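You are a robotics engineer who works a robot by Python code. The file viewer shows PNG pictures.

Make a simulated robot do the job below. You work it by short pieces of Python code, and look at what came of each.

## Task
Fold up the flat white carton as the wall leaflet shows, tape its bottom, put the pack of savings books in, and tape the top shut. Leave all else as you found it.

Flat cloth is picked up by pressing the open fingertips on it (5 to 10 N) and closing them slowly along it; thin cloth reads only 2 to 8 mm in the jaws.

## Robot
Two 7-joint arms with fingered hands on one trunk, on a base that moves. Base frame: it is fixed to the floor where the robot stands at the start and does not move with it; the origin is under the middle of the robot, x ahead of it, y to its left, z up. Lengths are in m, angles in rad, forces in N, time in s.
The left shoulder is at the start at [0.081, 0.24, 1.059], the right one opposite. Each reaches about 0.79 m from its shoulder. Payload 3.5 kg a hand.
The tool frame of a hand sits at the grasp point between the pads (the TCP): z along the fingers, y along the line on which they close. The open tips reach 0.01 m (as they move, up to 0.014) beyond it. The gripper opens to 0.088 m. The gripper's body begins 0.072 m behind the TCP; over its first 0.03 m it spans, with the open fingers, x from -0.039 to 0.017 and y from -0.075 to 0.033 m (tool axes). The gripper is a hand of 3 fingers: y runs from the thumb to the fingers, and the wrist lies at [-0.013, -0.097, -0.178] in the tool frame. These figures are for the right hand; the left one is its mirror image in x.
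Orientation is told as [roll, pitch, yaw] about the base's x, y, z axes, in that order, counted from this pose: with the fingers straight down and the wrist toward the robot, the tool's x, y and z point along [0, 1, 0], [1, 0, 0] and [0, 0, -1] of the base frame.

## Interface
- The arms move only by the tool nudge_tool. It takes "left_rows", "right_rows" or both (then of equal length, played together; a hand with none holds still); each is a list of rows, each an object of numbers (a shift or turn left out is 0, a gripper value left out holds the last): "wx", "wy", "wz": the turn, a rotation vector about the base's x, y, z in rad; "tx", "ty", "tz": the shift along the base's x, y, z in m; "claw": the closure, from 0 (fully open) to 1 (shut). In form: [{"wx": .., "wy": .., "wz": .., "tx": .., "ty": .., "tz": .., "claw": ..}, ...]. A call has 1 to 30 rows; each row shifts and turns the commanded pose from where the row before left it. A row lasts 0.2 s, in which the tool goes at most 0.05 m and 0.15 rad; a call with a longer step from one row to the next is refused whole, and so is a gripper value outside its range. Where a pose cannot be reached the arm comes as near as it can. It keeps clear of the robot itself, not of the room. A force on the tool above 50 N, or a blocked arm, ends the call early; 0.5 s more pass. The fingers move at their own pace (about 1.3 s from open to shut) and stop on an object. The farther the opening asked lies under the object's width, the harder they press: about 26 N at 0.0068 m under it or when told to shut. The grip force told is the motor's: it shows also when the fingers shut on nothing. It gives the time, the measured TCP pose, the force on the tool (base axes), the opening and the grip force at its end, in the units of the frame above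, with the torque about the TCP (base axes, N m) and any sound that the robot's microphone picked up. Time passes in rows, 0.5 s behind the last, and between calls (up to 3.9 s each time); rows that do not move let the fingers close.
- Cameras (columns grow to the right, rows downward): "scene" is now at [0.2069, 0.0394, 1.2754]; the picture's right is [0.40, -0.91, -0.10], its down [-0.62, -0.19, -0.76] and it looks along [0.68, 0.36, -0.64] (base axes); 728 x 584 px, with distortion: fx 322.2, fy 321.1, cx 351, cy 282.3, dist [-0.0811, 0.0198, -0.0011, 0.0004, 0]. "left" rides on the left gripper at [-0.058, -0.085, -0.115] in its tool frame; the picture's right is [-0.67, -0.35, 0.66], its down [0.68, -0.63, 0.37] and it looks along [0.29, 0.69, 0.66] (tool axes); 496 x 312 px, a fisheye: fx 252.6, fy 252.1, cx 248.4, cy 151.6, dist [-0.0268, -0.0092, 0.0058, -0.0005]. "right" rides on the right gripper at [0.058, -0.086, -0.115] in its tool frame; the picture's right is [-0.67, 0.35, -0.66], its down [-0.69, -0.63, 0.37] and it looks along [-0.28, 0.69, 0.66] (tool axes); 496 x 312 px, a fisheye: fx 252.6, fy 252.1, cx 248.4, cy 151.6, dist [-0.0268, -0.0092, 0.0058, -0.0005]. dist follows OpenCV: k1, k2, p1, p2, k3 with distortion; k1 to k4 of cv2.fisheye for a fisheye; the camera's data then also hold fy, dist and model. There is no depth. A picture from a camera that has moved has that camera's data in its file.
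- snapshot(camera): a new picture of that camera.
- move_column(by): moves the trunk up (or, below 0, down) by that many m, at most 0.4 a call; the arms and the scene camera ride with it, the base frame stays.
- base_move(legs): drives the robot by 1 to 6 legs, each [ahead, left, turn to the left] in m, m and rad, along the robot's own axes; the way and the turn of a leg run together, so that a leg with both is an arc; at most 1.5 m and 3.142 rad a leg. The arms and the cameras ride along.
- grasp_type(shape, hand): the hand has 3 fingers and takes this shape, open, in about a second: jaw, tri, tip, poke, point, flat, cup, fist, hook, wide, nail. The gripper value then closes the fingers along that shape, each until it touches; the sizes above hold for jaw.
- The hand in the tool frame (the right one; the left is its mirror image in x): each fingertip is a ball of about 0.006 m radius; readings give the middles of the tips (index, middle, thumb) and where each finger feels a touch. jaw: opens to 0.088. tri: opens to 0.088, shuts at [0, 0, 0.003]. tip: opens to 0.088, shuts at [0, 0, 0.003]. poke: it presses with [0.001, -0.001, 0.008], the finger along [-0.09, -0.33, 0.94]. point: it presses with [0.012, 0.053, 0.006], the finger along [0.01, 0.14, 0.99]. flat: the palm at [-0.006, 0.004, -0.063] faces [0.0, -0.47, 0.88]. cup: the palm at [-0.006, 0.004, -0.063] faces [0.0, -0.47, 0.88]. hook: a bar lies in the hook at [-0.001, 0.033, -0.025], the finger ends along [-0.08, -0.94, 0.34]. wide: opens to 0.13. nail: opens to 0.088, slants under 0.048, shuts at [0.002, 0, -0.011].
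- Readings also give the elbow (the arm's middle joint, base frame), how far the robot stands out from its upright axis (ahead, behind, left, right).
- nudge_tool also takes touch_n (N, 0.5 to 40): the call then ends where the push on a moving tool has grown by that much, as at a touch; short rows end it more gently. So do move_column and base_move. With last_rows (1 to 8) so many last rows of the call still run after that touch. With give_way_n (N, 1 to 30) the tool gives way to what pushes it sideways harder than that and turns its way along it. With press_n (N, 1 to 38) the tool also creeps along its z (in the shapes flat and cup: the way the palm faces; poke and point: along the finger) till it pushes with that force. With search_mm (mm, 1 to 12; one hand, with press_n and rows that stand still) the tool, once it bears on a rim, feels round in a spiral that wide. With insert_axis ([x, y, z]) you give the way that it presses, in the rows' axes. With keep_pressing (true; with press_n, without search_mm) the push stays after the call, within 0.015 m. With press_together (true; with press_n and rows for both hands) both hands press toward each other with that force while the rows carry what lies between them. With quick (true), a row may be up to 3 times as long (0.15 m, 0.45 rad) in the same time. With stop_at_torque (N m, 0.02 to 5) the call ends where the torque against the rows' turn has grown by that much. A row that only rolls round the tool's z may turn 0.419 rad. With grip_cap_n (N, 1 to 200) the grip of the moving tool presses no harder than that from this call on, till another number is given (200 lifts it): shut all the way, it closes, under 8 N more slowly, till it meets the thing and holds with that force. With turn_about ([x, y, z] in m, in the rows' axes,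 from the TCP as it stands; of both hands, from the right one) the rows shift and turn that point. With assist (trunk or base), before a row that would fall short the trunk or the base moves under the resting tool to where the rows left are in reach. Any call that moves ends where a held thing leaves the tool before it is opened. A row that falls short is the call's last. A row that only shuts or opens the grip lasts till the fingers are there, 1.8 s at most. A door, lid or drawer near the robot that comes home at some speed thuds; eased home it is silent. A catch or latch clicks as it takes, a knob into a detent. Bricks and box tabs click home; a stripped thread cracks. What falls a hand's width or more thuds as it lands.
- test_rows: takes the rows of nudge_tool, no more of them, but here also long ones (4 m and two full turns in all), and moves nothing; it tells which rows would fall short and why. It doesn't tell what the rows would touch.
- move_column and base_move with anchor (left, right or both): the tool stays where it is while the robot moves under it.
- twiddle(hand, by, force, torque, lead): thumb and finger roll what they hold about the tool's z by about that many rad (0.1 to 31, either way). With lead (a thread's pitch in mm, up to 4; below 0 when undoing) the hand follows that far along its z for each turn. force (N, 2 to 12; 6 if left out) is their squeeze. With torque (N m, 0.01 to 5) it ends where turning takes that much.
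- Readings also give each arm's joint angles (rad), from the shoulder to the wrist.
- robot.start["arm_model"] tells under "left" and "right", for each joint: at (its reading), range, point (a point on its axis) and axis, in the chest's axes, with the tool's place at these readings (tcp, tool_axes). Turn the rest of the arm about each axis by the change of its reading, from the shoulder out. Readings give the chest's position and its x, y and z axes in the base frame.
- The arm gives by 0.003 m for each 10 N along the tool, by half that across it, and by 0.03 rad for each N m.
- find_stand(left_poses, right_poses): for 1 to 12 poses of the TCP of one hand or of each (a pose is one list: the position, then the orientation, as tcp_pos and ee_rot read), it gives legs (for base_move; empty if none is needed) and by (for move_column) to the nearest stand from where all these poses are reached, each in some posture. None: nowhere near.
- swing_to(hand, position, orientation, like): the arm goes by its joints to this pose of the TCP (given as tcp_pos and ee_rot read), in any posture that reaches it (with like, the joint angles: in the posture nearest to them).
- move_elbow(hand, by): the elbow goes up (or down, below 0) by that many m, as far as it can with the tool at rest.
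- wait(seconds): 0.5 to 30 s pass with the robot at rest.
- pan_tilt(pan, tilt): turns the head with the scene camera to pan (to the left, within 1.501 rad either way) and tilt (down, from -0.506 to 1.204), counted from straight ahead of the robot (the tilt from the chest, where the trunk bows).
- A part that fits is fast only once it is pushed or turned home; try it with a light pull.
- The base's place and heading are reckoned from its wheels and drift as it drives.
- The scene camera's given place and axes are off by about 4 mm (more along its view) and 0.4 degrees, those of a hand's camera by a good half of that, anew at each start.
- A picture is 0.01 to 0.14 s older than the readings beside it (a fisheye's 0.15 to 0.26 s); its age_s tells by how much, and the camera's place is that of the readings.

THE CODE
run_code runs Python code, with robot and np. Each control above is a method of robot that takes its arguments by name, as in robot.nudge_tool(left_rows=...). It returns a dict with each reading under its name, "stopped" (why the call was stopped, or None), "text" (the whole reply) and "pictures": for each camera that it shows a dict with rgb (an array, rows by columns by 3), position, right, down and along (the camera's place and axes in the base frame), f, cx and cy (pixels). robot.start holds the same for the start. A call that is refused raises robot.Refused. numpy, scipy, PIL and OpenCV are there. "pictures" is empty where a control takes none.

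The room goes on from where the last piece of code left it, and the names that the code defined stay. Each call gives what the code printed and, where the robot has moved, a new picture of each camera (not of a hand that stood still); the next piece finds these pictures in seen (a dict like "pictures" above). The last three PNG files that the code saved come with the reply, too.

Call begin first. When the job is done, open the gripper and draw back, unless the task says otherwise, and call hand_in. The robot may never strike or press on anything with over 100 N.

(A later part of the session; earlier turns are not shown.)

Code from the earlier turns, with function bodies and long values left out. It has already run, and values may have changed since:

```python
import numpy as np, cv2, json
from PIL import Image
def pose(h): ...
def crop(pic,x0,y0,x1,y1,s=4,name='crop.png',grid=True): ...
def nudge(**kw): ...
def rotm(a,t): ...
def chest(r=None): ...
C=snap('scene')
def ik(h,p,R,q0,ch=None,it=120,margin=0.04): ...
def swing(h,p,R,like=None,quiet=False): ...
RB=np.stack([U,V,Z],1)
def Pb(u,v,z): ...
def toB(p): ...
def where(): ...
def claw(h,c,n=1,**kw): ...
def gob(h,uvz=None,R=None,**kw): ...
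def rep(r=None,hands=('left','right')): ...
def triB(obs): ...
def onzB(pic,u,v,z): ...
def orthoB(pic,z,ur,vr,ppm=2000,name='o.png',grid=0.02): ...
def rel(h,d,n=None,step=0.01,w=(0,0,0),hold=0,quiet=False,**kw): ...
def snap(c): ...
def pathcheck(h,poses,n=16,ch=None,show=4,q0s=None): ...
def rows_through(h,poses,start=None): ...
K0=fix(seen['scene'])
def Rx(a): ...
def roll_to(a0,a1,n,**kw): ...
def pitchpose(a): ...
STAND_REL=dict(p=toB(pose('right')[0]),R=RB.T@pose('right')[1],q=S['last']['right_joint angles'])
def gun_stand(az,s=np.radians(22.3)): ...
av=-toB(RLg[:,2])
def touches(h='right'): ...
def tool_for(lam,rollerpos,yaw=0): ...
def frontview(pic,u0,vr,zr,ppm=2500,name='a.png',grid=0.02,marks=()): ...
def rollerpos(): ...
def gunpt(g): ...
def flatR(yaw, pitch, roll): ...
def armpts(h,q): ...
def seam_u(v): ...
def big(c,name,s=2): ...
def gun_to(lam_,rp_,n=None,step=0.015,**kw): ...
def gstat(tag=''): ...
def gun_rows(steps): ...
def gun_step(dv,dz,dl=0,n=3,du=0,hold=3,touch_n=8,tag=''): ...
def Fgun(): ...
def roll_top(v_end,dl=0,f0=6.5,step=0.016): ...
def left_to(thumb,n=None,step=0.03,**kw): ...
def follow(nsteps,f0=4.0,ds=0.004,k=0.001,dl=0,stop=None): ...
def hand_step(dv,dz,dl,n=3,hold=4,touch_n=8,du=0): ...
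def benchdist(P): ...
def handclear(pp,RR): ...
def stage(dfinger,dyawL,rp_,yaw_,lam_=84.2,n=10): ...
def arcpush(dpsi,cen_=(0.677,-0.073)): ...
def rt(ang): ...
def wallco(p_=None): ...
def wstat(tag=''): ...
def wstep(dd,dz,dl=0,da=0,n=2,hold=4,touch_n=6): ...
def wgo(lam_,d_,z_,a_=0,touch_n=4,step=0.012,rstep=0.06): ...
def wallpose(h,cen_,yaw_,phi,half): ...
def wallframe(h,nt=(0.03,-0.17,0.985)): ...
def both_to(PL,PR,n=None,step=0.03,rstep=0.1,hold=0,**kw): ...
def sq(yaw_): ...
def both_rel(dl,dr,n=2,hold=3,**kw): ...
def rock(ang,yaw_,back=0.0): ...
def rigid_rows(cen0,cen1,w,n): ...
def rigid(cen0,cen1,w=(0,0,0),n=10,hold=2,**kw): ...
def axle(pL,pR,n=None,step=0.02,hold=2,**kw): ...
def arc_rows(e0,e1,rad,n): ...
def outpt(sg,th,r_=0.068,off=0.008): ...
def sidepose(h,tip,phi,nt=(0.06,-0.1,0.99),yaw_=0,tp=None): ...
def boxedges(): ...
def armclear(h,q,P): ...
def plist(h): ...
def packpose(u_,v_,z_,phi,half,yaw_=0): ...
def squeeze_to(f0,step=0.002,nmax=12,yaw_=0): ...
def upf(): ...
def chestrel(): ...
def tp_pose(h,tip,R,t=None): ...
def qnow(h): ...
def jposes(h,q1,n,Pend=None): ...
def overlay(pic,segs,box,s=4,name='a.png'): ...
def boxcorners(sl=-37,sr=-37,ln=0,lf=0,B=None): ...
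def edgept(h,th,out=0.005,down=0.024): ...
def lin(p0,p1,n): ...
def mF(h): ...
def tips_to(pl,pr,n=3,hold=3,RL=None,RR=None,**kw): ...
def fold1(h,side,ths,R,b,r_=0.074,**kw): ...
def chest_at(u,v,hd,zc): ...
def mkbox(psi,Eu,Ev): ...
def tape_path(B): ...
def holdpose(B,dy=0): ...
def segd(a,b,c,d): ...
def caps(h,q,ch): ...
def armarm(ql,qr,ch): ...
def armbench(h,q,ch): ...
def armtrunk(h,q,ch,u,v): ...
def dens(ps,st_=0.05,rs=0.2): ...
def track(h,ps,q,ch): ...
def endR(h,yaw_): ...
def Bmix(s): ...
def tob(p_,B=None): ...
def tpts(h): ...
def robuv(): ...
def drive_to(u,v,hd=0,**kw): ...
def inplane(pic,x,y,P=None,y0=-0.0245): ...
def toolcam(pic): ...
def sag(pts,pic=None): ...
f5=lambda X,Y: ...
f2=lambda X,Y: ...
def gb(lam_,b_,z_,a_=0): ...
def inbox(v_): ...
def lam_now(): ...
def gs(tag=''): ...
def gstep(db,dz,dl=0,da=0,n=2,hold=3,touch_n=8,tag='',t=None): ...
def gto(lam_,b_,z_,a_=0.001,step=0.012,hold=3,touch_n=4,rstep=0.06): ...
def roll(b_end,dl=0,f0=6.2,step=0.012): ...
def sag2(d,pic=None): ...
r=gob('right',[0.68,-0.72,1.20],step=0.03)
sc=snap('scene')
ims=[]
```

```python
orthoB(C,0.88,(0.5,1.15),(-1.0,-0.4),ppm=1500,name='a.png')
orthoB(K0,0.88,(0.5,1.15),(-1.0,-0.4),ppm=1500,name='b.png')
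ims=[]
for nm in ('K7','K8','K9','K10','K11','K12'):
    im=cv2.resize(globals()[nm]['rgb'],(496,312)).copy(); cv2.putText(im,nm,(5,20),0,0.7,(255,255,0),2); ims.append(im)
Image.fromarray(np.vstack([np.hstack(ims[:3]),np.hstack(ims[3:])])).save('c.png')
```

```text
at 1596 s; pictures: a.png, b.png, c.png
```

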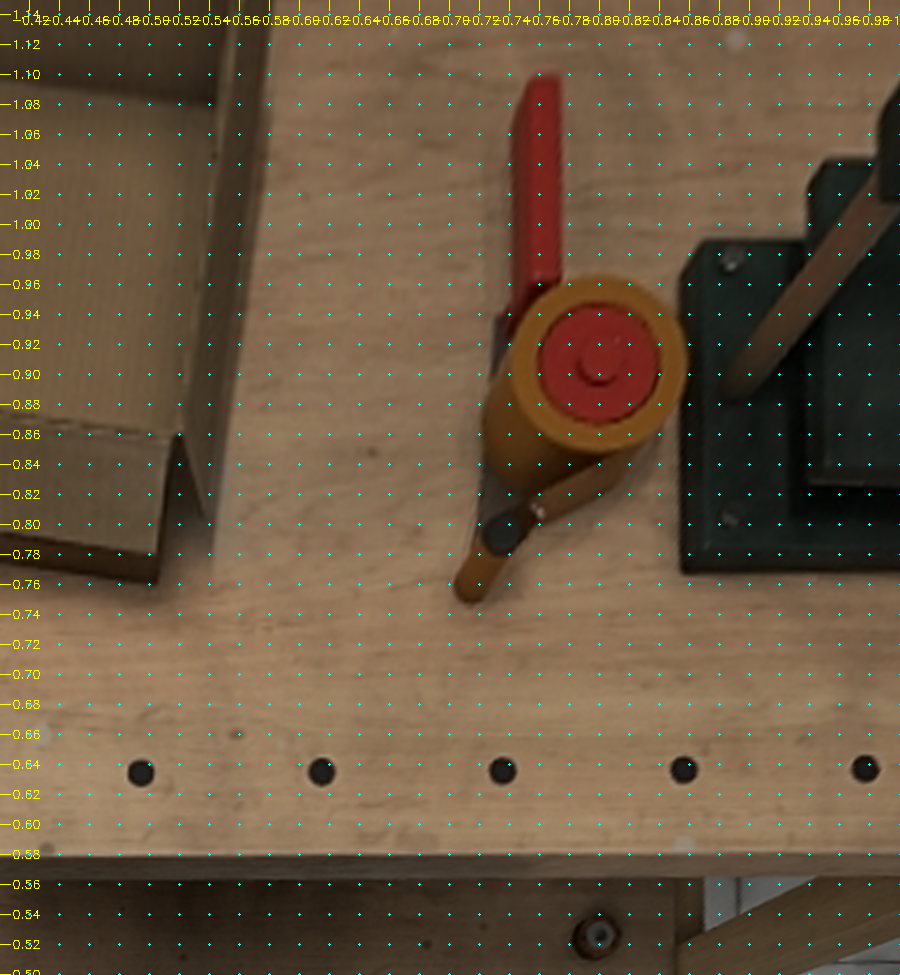

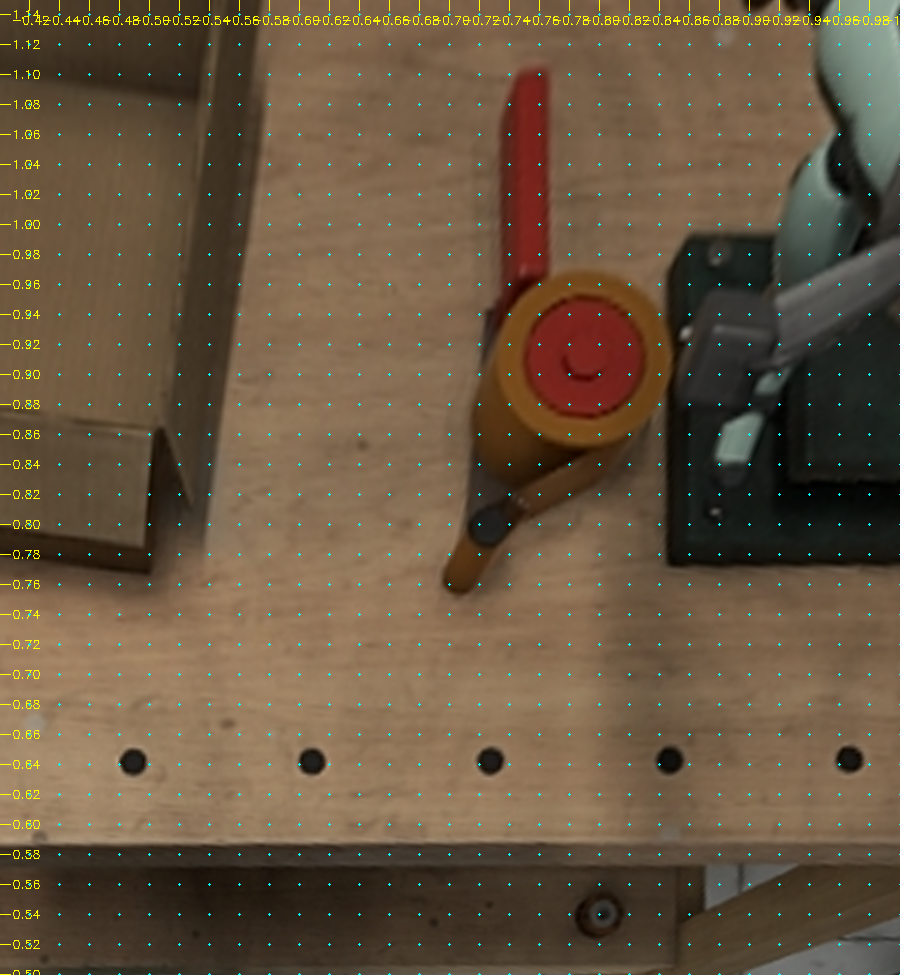

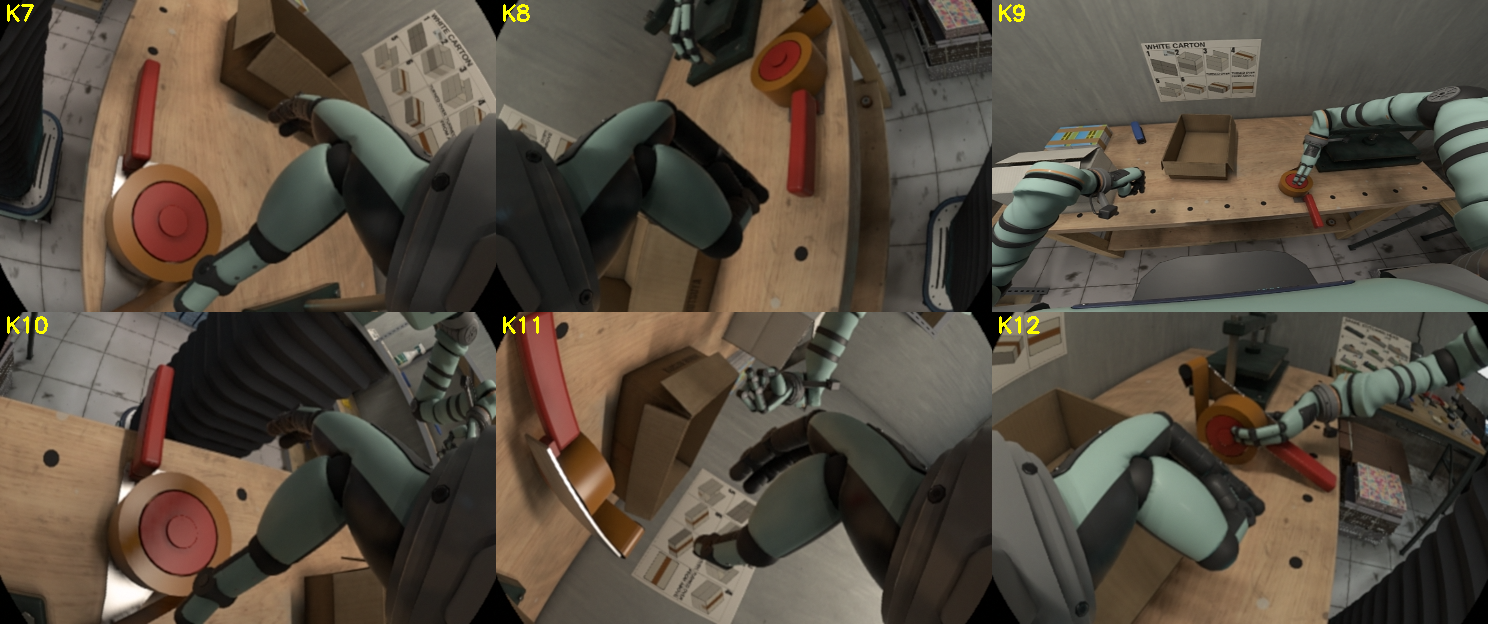

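```python
drive_to(0.255,-0.48,0.0)
def lay_path(ph,Rh_,uend=0.530):
    """bench-frame poses from the standing pinch to the lying release"""
    axg=np.array([Rh_[0,0],Rh_[1,0],0]); axg/=np.linalg.norm(axg); latg=np.array([-axg[1],axg[0],0])
    cn=np.array([ph[0],ph[1],0.933])+axg*0.153
    pit=np.arcsin(Rh_[2,0]); out={}
    out['pitch']=[(cn+rotm(latg,a)@(ph-cn),rotm(latg,a)@Rh_) for a in np.linspace(0,pit,9)[1:]]
    p_,R_=out['pitch'][-1]; d=(uend-p_[0])/axg[0]*axg
    out['slide']=[(p_+d*s,R_) for s in np.linspace(0,1,11)[1:]]
    p_,R_=out['slide'][-1]; pv=np.array([p_[0],p_[1],0.882])-latg*0.027
    out['roll']=[(pv+rotm(axg,a)@(p_-pv),rotm(axg,a)@R_) for a in np.radians(np.arange(5,91,5))]
    return out
toW=lambda L:[(Pb(*p_),RB@R_) for p_,R_ in L]
ph=np.array([0.6216,-0.651,0.9075]); LP=lay_path(ph,STAND_REL['R'])
for k in LP: print(k,np.round(LP[k][-1][0],4),np.round(LP[k][-1][1],2).tolist())
ps=toW([(ph+[0,0,0.15],STAND_REL['R']),(ph+[0,0,0.07],STAND_REL['R']),(ph,STAND_REL['R'])]+LP['pitch'][1::2]+LP['slide'][2::3]+LP['roll'][1::2])
o=pathcheck('right',ps,n=20)
qs=track('right',ps,STAND_REL['q'],chest()); print(len(qs),len(ps)); print([np.round(q,2).tolist() for q in qs[::3]])
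```

```text
None
robot uv [ 0.254 -0.48 ] hd -0.001 trunk [-0.452, 0.002]
  left [0.7581, -0.3437, 1.1737] rpy [-0.264, -0.372, -0.693] F [-0.8, -0.4, -0.8] w 0.0589 g 0.0 q [0.49, 0.4, -0.05, 1.78, 1.52, -1.53, 0.22] elb [0.44, -0.14, 1.15]
  right [0.6577, -0.7199, 1.2011] rpy [-1.222, -0.0, 1.501] F [-0.3, -0.3, -0.2] w 0.0817 g 0.1 q [-0.08, 1.16, -0.2, 2.42, 0.74, -0.52, -0.72] elb [0.28, -0.99, 1.25]
pitch [ 0.6225 -0.651   0.9636] [[1.0, -0.05, 0.0], [-0.05, -1.0, 0.03], [0.0, -0.03, -1.0]]
slide [ 0.53   -0.6466  0.9636] [[1.0, -0.05, 0.0], [-0.05, -1.0, 0.03], [0.0, -0.03, -1.0]]
roll [ 0.5247 -0.755   0.909 ] [[1.0, 0.0, 0.05], [-0.05, 0.03, 1.0], [0.0, -1.0, 0.03]]
right 19 / 19 m 0.32 [1.69, 0.52, -2.11, 2.03, -2.43, 1.77, -0.05] -> [0.25, 1.11, -1.16, 1.35, -0.82, 0.97, -2.53] elb [ 0.58 -0.75  1.43] [ 0.34 -0.98  1.23]
right 19 / 19 m 0.18 [1.89, 0.35, -2.33, 2.02, -2.14, 1.41, 0.17] -> [0.25, 1.11, -1.16, 1.35, -0.82, 0.97, -2.53] elb [ 0.57 -0.69  1.48] [ 0.34 -0.98  1.23]
right 19 / 19 m 0.05 [0.04, -0.3, -0.36, 2.0, -0.14, -2.39, 2.56] -> [-0.11, 0.3, 0.31, 1.34, 1.94, -2.12, 1.91] elb [ 0.3  -0.62  1.1 ] [ 0.26 -0.82  1.09]
right 19 / 19 m 0.04 [1.75, 0.48, -2.18, 2.03, 1.81, -1.67, -2.11] -> [0.6, 1.14, -1.74, 1.36, -0.23, 0.88, -2.87] elb [ 0.58 -0.73  1.45] [ 0.4  -0.97  1.26]
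16 19
[[1.73, 0.49, -2.16, 2.03, -2.36, 1.69, 0.01], [1.41, 0.31, -2.24, 1.64, -2.4, 1.54, -0.04], [1.49, 0.43, -2.13, 1.63, -2.14, 1.58, -0.45], [1.47, 0.42, -2.14, 1.9, -2.24, 1.63, -0.17], [1.28, 1.01, -2.06, 2.18, -2.51, 1.14, -0.17], [0.97, 1.31, -1.96, 1.96, -1.79, 0.34, -0.88]]
at 1599 s; pictures: scene, right, left
```

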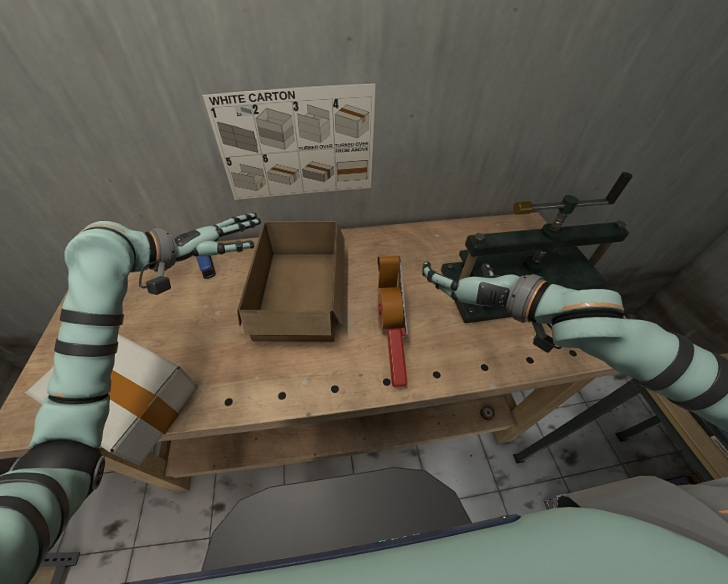

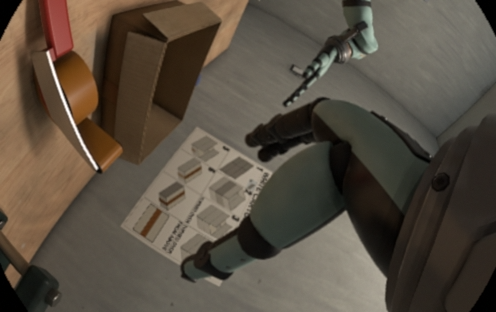

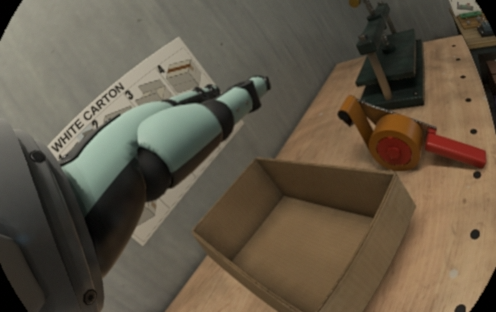

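```python
HOV=(Pb(0.62,-0.651,1.12),RB@STAND_REL['R'])
qH,e=ik('right',*HOV,[1.69,0.52,-2.11,2.03,-2.43,1.77,-0.05]); print(np.round(qH,2),e)
for p_,R_ in jposes('right',qH,8): print(np.round(toB(p_),2).tolist(),end=' ')
r=swing('right',*HOV,like=qH)
r=claw('right',0.3,n=3)
r=gob('right',[0.61,-0.651,0.99],step=0.02,touch_n=4)
r=gob('left',[0.70,-0.40,1.12],step=0.02)
rc=big('right','r.png'); lf=big('left','l.png')
```

```text
[ 1.83  0.61 -2.06  2.14 -2.33  1.82 -0.12] 0.0001876112633609732
[0.67, -0.64, 1.26] [0.64, -0.55, 1.3] [0.56, -0.47, 1.31] [0.48, -0.43, 1.27] [0.43, -0.44, 1.19] [0.44, -0.5, 1.11] [0.51, -0.58, 1.08] [0.62, -0.65, 1.12] t 1605.7 stopped: None
  right p [0.6934, -0.5715, 1.12] rpy [0.361, 0.032, -1.489] F [-0.1, 0.2, 1.7] M [0.02, 0.04, 0.02] w 0.0817 g 0.0 jaw
  q [1.854, 0.616, -2.07, 2.169, -2.314, 1.798, -0.084]
t 1613.0 stopped: None
  right [0.6103, -0.6525, 0.9901] rpy [0.361, 0.032, -1.609] F [-0.4, -0.7, -0.1] M [-0.01, -0.02, 0.02] w 0.0609 g 0.0 q [1.56, 0.42, -2.19, 1.94, -2.5, 1.7, 0.08] elb [0.59, -0.73, 1.38]
t 1614.3 stopped: None
  left [0.7011, -0.4001, 1.1192] rpy [-0.263, -0.372, -0.69] F [0.3, 0.3, -0.5] M [0.02, -0.0, -0.02] w 0.0589 g 0.0 q [0.29, 0.26, -0.16, 1.97, 1.29, -1.46, 0.24] elb [0.38, -0.17, 1.1]
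at 1614 s; pictures: scene, right, left, r.png, l.png
```

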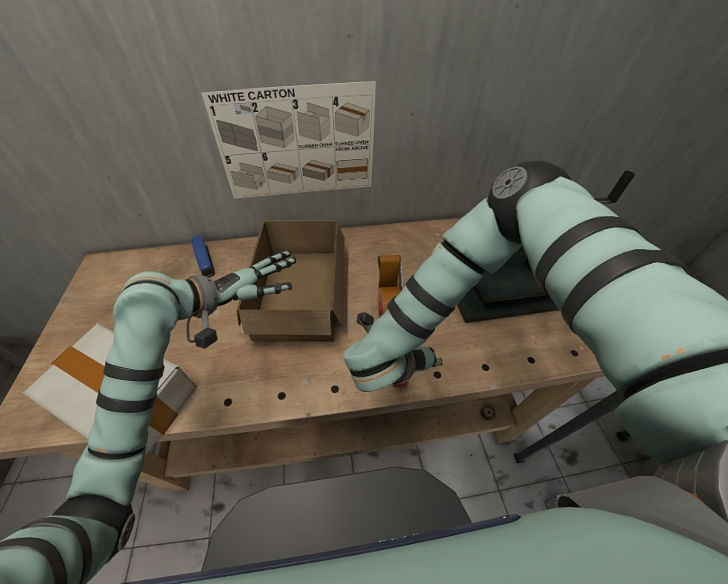

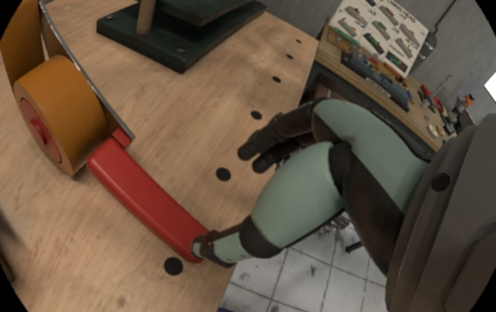

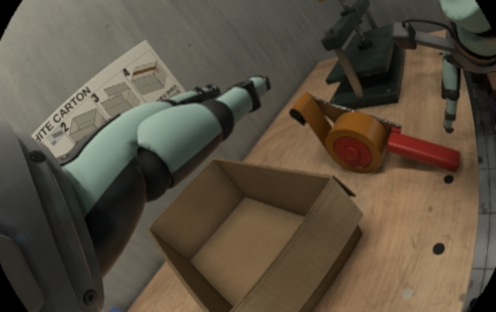

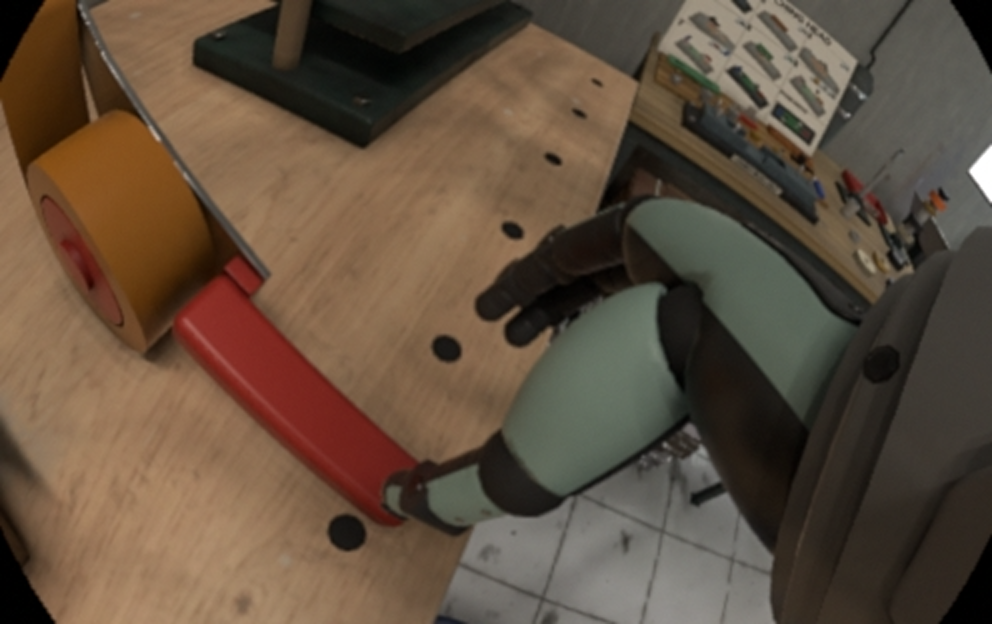

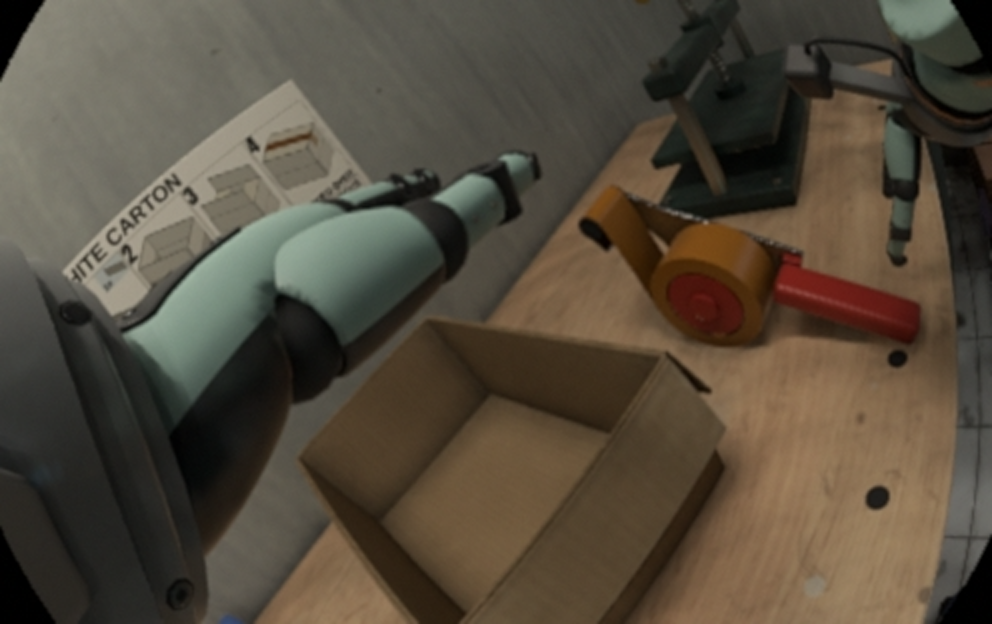

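```python
for nm,(X,Y),z in (('frontL',(180,322),0.949),('frontR',(226,276),0.949),('midL',(280,425),0.928),('midR',(330,380),0.928),('endL',(385,515),0.902),('endR',(420,462),0.904),('hole',(346,532),0.88),('hole',(447,348),0.88),('edge',(455,570),0.88),('edge',(600,200),0.88)):
    print(nm,onzB(rc,X/2-.25,Y/2-.25,z))
print(triB([(rc,*f2(72,247)),(lf,*f2(703,307))]),triB([(rc,*f2(388,522)),(lf,*f2(910,338))]),triB([(rc,*f2(177,325)),(lf,*f2(778,290))]))
orthoB(rc,0.925,(0.57,0.85),(-0.75,-0.55),ppm=3000,name='a.png')
```

```text
frontL [ 0.7235 -0.6398  0.949 ]
frontR [ 0.7218 -0.6691  0.949 ]
midL [ 0.6698 -0.6346  0.928 ]
midR [ 0.6626 -0.664   0.928 ]
endL [ 0.6144 -0.6304  0.902 ]
endR [ 0.611  -0.6609  0.904 ]
hole [ 0.6259 -0.6189  0.88  ]
hole [ 0.6243 -0.7421  0.88  ]
edge [ 0.5707 -0.6259  0.88  ]
edge [ 0.5666 -0.9646  0.88  ]
([0.7879, -0.6327, 0.9477], [0.0072, 0.0072]) ([0.6078, -0.6305, 0.8954], [0.0036, 0.0036]) ([0.7154, -0.6347, 0.9545], [0.0046, 0.0046])
at 1614 s; pictures: a.png
```

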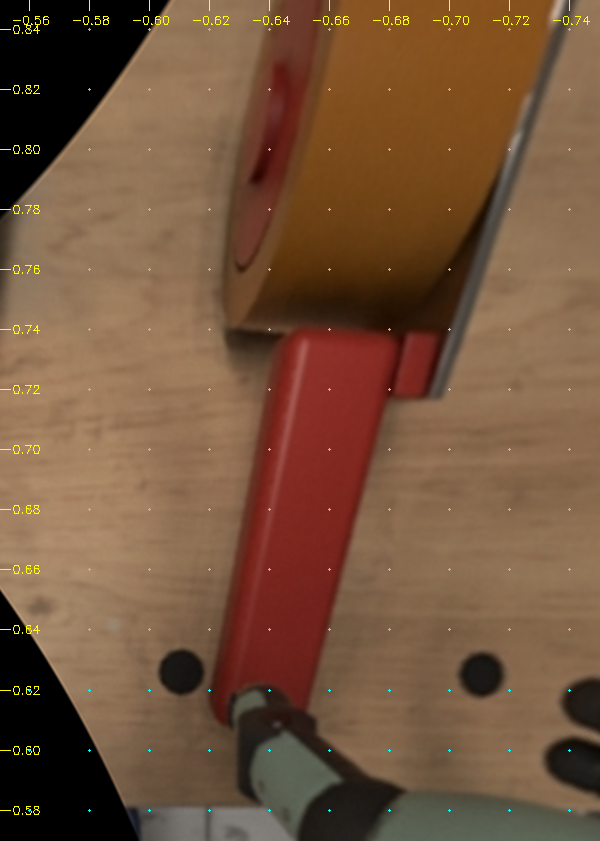

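```python
yw=-0.065; pit=np.radians(22)
axg=np.array([np.cos(yw),np.sin(yw),0]); latg=np.array([-axg[1],axg[0],0])
Rp=rotm(latg,-pit)@np.stack([axg,-latg,-np.array([0,0,1.])],1); print(np.round(Rp,2))
ph=np.array([0.631,-0.647,0.9045])
r=gob('right',ph-0.05*Rp[:,2],RB@Rp,step=0.01,touch_n=3)
r=gob('right',ph,RB@Rp,step=0.005,touch_n=3); print(touches('right'))
lf=snap('left'); crop(lf,380,80,496,200,s=7,name='a.png',grid=False)
if not r['stopped']:
    for c in (0.45,0.55,0.62,0.7,1.0): r=claw('right',c,n=2)
    r=claw('right',1.0,n=3); rep(r,('right',))
big('right','r.png')
```

```text
[[ 0.93 -0.06  0.37]
 [-0.06 -1.   -0.02]
 [ 0.37  0.   -0.93]]
t 1616.4 stopped: None
  right [0.6111, -0.6447, 0.9498] rpy [0.387, -0.005, -1.637] F [-0.3, 0.1, -0.4] M [0.01, 0.02, -0.04] w 0.0609 g 0.0 q [1.46, 0.31, -2.21, 1.78, -2.51, 1.73, 0.08] elb [0.58, -0.71, 1.34]
t 1618.9 stopped: None
  right [0.6321, -0.646, 0.9065] rpy [0.387, -0.003, -1.635] F [0.3, 0.1, 0.0] M [0.0, 0.01, -0.01] w 0.0609 g 0.2 q [1.36, 0.26, -2.24, 1.57, -2.52, 1.65, 0.02] elb [0.58, -0.71, 1.3]
[]
t 1624.8 stopped: None
  right [0.6321, -0.6459, 0.9062] rpy [0.386, -0.004, -1.634] F [0.6, -0.3, 1.9] M [-0.02, 0.01, 0.04] w 0.025 g 26.3 q [1.36, 0.26, -2.24, 1.57, -2.52, 1.65, 0.02] elb [0.58, -0.71, 1.3]
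  >> left_mean force: [0.22, -0.15, 0.07]
  >> right_mean force: [0.46, -0.08, 1.15]
  >> right_touch: [[0.004, 0.0172, 0.0034], [-0.0093, 0.0173, 0.0034], [0.0005, -0.0171, 0.0023]]
at 1625 s; pictures: scene, right, a.png, r.png
```

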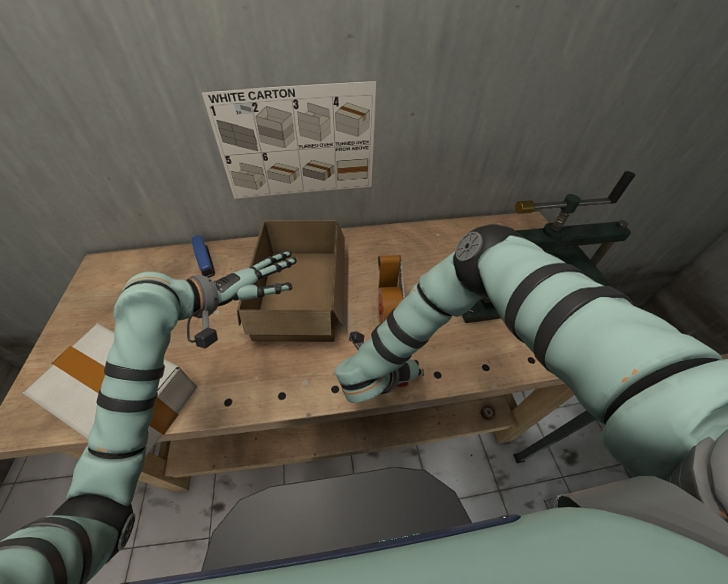

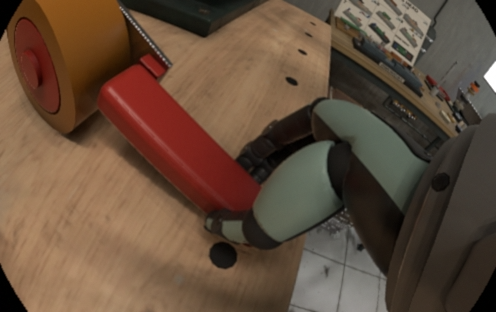

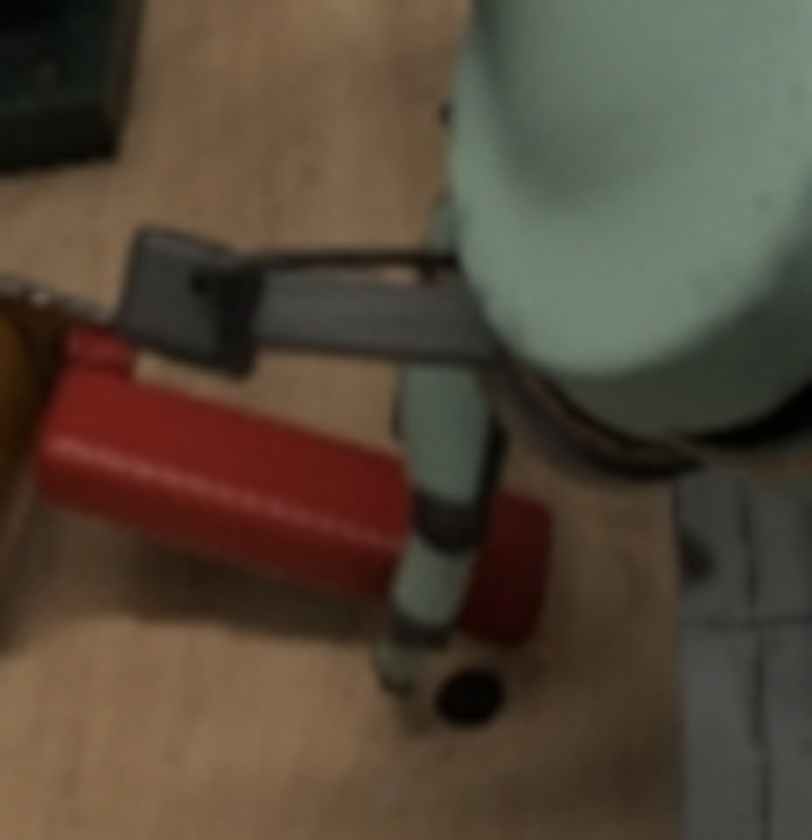

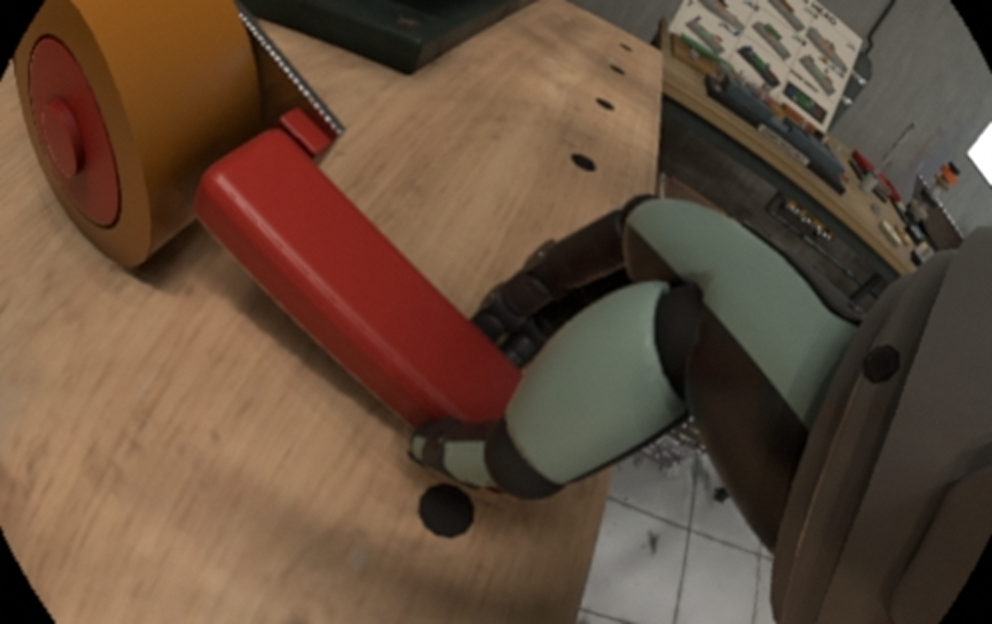

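```python
def lay_path2(ph,Rh_,uend=0.533,dcen=0.160):
    axg=np.array([Rh_[0,0],Rh_[1,0],0]); axg/=np.linalg.norm(axg); latg=np.array([-axg[1],axg[0],0])
    cn=np.array([ph[0],ph[1],0.933])+axg*dcen; pit=np.arcsin(Rh_[2,0]); out={}
    out['pitch']=[(cn+rotm(latg,a)@(ph-cn),rotm(latg,a)@Rh_) for a in np.linspace(0,pit,11)[1:]]
    p_,R_=out['pitch'][-1]; d=(uend-p_[0])/axg[0]*axg
    out['slide']=[(p_+d*s,R_) for s in np.linspace(0,1,15)[1:]]
    p_,R_=out['slide'][-1]; pv=np.array([p_[0],p_[1],0.881])-latg*0.027
    out['roll']=[(pv+rotm(axg,a)@(p_-pv),rotm(axg,a)@R_) for a in np.radians(np.arange(3,91,3))]
    return out
LP=lay_path2(toB(pose('right')[0]),RB.T@pose('right')[1])
for k in LP: print(k,np.round(LP[k][-1][0],4))
allp=toW(LP['pitch'][1::2]+LP['slide'][3::5]+LP['slide'][-1:]+LP['roll'][1::2])
print(robot.test_rows(right_rows=rows_through('right',allp))['text'][:300])
r=nudge(right_rows=rows_through('right',toW(LP['pitch']))+[{'tx':0.}]*3); rep(r,('right',))
r=nudge(right_rows=rows_through('right',toW(LP['slide']))+[{'tx':0.}]*3); rep(r,('right',))
big('right','r.png'); big('left','l.png')
```

```text
pitch [ 0.6338 -0.646   0.9684]
slide [ 0.533  -0.6398  0.9684]
roll [ 0.526 -0.754  0.908]
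every row is in reach
right fingertips at the last pose, as now bent (base frame): [[0.616, -0.684, 0.887], [0.603, -0.684, 0.886], [0.612, -0.685, 0.927]]
t 1627.5 stopped: None
  right [0.6332, -0.6474, 0.9674] rpy [-0.003, 0.004, -1.633] F [0.7, 0.3, -0.2] M [-0.01, -0.01, 0.01] w 0.0249 g 25.6 q [1.5, 0.42, -2.11, 1.6, -2.14, 1.64, -0.48] elb [0.59, -0.74, 1.36]
  >> left_mean force: [0.23, 0.02, -0.01]
  >> right_mean force: [0.69, 0.31, -0.82]
  >> right_touch: [[0.0043, 0.018, 0.0027], [-0.0087, 0.0169, 0.0024], [-0.0001, -0.0173, 0.0029]]
t 1631.0 stopped: None
  right [0.5319, -0.6391, 0.9677] rpy [-0.006, -0.007, -1.633] F [-0.3, -0.2, -0.3] M [0.05, -0.01, -0.02] w 0.0249 g 26.2 q [1.45, 0.4, -2.11, 1.9, -2.26, 1.71, -0.17] elb [0.59, -0.74, 1.35]
  >> left_mean force: [-0.1, 0.27, 0.08]
  >> right_mean force: [-0.07, -0.1, -1.17]
  >> right_touch: [[0.0041, 0.0172, 0.0032], [-0.0094, 0.0172, 0.0028], [0.0004, -0.0177, 0.0024]]
at 1631 s; pictures: scene, right, r.png, l.png
```

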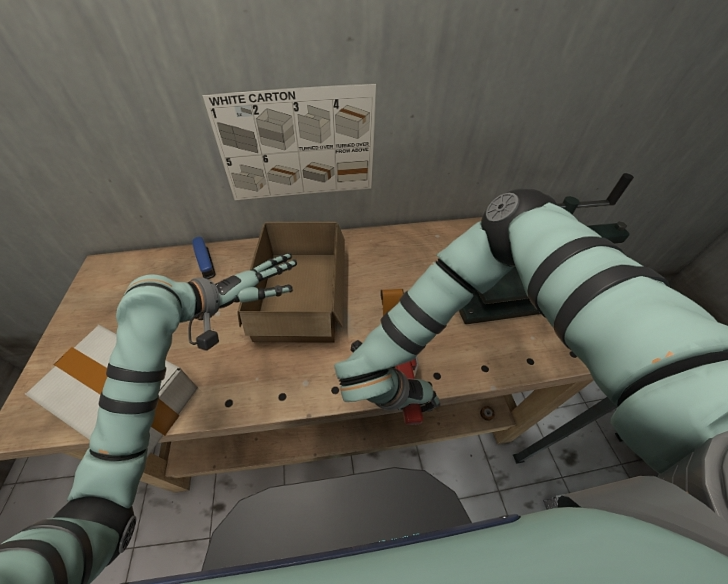

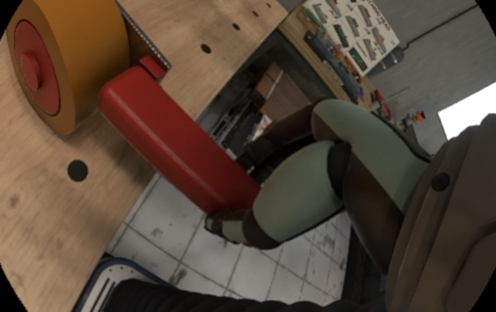

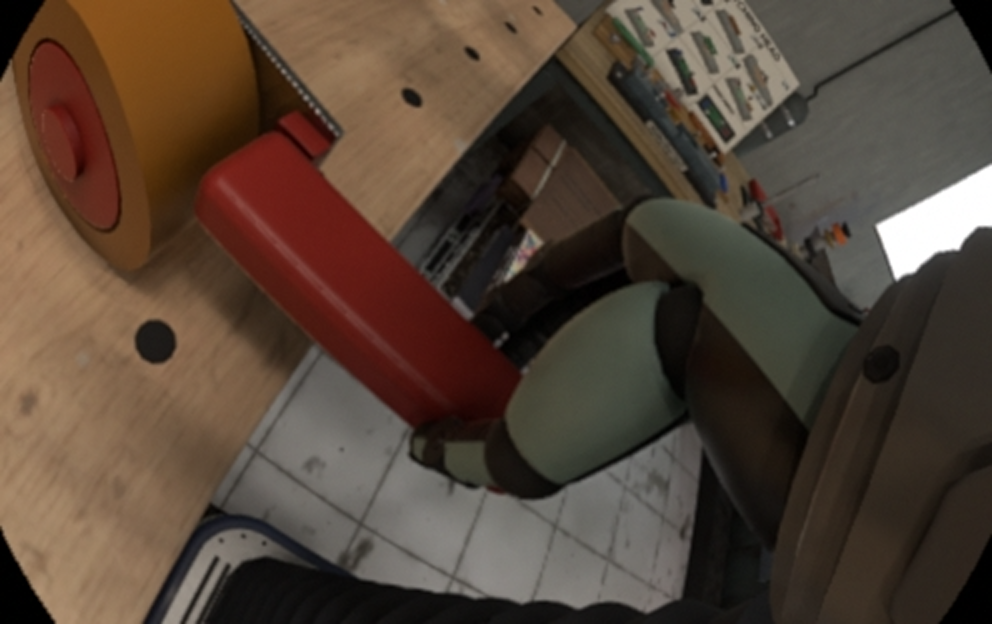

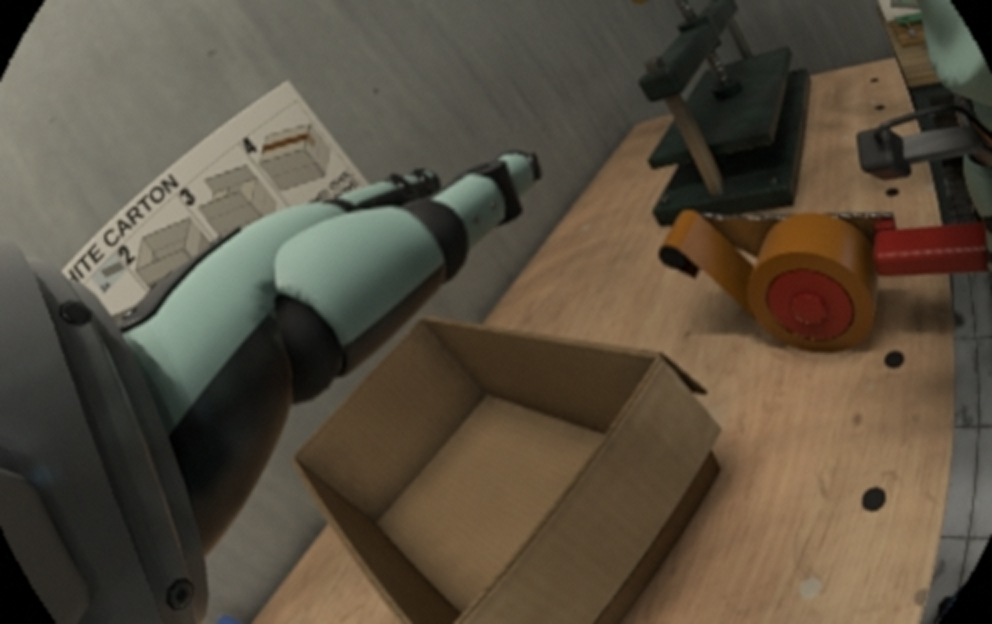

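```python
RP=toW(LP['roll']); dzc=0
for i0,i1 in ((0,8),(8,15),(15,21),(21,25),(25,27),(27,29),(29,30)):
    ps=[(p_+[0,0,dzc],R_) for p_,R_ in RP[i0:i1]]
    r=nudge(right_rows=rows_through('right',ps)+[{'tx':0.}]*3)
    print(i1*3,np.round(toB(pose('right')[0]),4),np.round(mF('right'),1),np.round(toB(r['right_moment']),2),r['right_width'],np.round(qnow('right'),2),r['stopped'],[l for l in r['text'].split('\n') if 'heard' in l],touches('right'))
    if r['stopped']: break
    if mF('right')[2]>1.0: dzc+=0.0012
big('right','r.png'); big('left','l.png')
```

```text
24 [ 0.5323 -0.6788  0.9727] [-0.5 -0.1 -0.3] [-0.01  0.   -0.03] 0.0245 [ 1.36  0.86 -2.1   2.17 -2.48  1.31 -0.1 ] None [] ['right_touch: [[0.0042, 0.0173, 0.0032], [-0.009, 0.0166, 0.0036], [-0.0008, -0.017, 0.0024]]']
45 [ 0.5298 -0.7083  0.9616] [-0.5 -0.6 -0.2] [ 0.08  0.02 -0.03] 0.0245 [ 1.18  1.19 -2.06  2.15 -2.45  0.78 -0.22] None [] ['right_touch: [[0.0045, 0.0174, 0.0035], [-0.0088, 0.0172, 0.0036], [0.0001, -0.017, 0.0015]]']
63 [ 0.5269 -0.7325  0.9445] [-0.8 -0.3 -0.8] [ 0.12  0.03 -0.05] 0.0245 [ 1.28  1.17 -2.42  1.95 -1.79 -0.01 -0.55] None [] ['right_touch: [[0.0035, 0.0183, 0.0035], [-0.0094, 0.0168, 0.0032], [-0.0004, -0.0159, 0.0029]]']
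75 [ 0.525  -0.7445  0.9313] [-0.1  0.1 -1. ] [0.18 0.04 0.  ] 0.0245 [ 1.23  1.07 -2.55  1.74 -2.1  -0.48  0.  ] None [] ['right_touch: [[0.0044, 0.0181, 0.0028], [-0.0089, 0.017, 0.0024], [0.0015, -0.0156, 0.0032]]']
81 [ 0.5272 -0.7486  0.9189] [-0.2  0.1 -0.7] [ 0.04 -0.05 -0.02] 0.0246 [ 1.12  1.06 -2.49  1.61 -2.18 -0.67  0.16] None [] ['right_touch: [[0.0041, 0.0181, 0.0031], [-0.0092, 0.0158, 0.003], [-0.0005, -0.0165, 0.0017]]']
87 [ 0.5271 -0.752   0.9141] [-0.1 -0.1 -1.1] [-0.04  0.02  0.  ] 0.0246 [ 1.01  1.05 -2.4   1.48 -2.24 -0.83  0.27] None [] ['right_touch: [[0.0038, 0.0178, 0.0027], [-0.0101, 0.0168, 0.0031], [0.0003, -0.0162, 0.0025]]']
90 [ 0.5262 -0.7535  0.9086] [1.  0.4 2.9] [-0.09 -0.02 -0.03] 0.0245 [ 0.95  1.04 -2.35  1.41 -2.26 -0.92  0.34] None [] ['right_touch: [[0.0038, 0.0166, 0.0034], [-0.0082, 0.0169, 0.0029], [-0.0005, -0.0171, 0.002]]']
at 1643 s; pictures: scene, right, r.png, l.png
```

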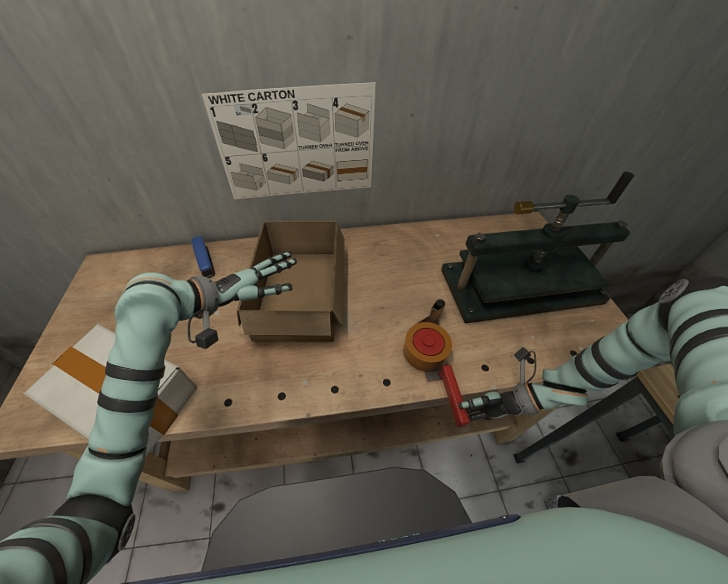

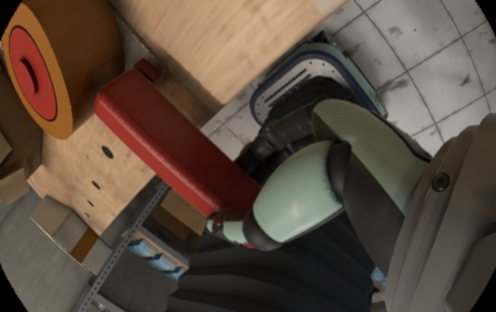

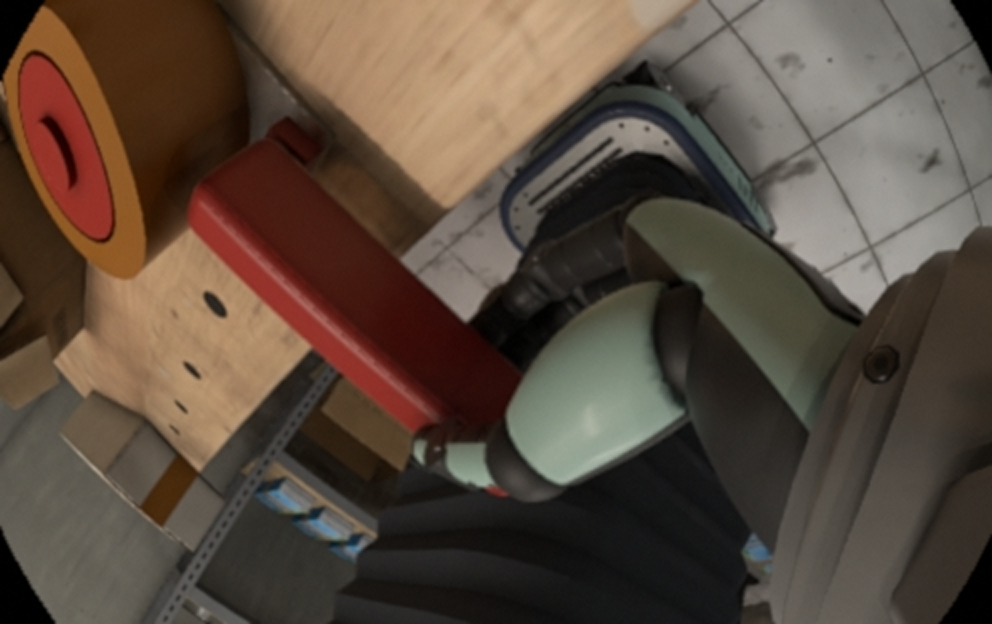

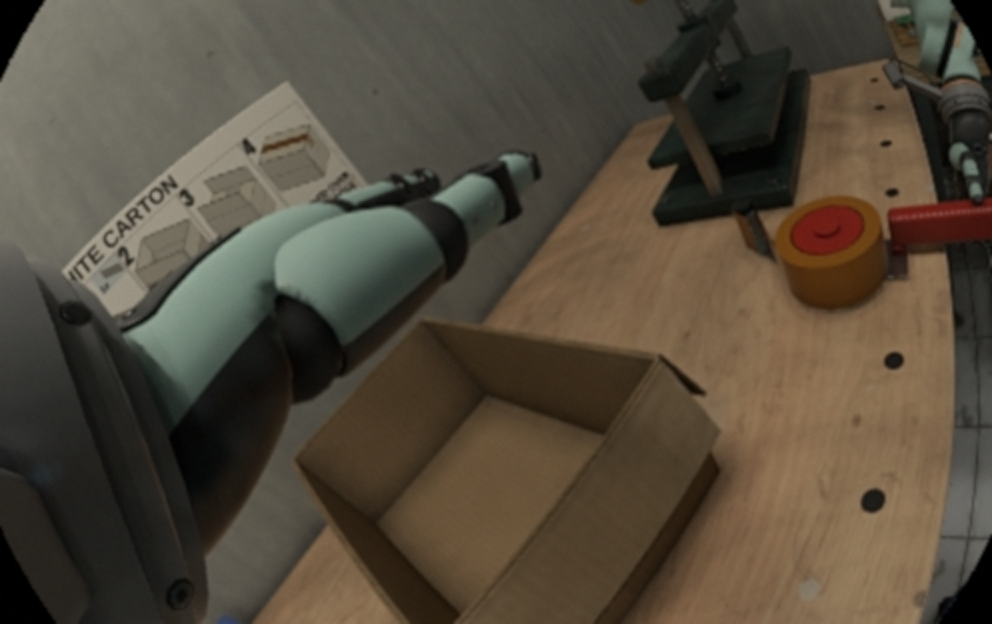

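```python
r=rel('right',[0,0,0.0015],n=1,hold=3,quiet=True); print(mF('right'))
for c in (0.72,0.65,0.58,0.5,0.4): r=claw('right',c,n=2)
print(r['right_width'],touches('right'))
r=rel('right',[-0.006,-0.045,0],n=6,quiet=True,touch_n=4); print(r['stopped'])
r=rel('right',[-0.01,0,0.16],n=8,quiet=True); where()
sc=snap('scene'); orthoB(sc,0.94,(0.48,1.1),(-1.0,-0.5),ppm=1600,name='a.png')
big('right','r.png')
```

```text
[ 0.05153977 -0.15730115 -1.05      ]
0.0531 []
None
robot uv [ 0.254 -0.48 ] hd -0.001 trunk [-0.452, 0.002]
  left [0.7007, -0.4012, 1.1184] rpy [-0.262, -0.371, -0.693] F [-1.3, -0.1, -0.3] w 0.0589 g 0.1 q [0.29, 0.26, -0.16, 1.96, 1.29, -1.45, 0.22] elb [0.38, -0.17, 1.11]
  right [0.5099, -0.8005, 1.0688] rpy [-1.162, 1.565, -2.799] F [0.5, 1.1, 0.0] w 0.0531 g 0.1 q [1.39, 1.56, -2.52, 1.86, -2.73, -0.89, 0.68] elb [0.39, -0.99, 1.44]
at 1653 s; pictures: scene, right, a.png, r.png
```

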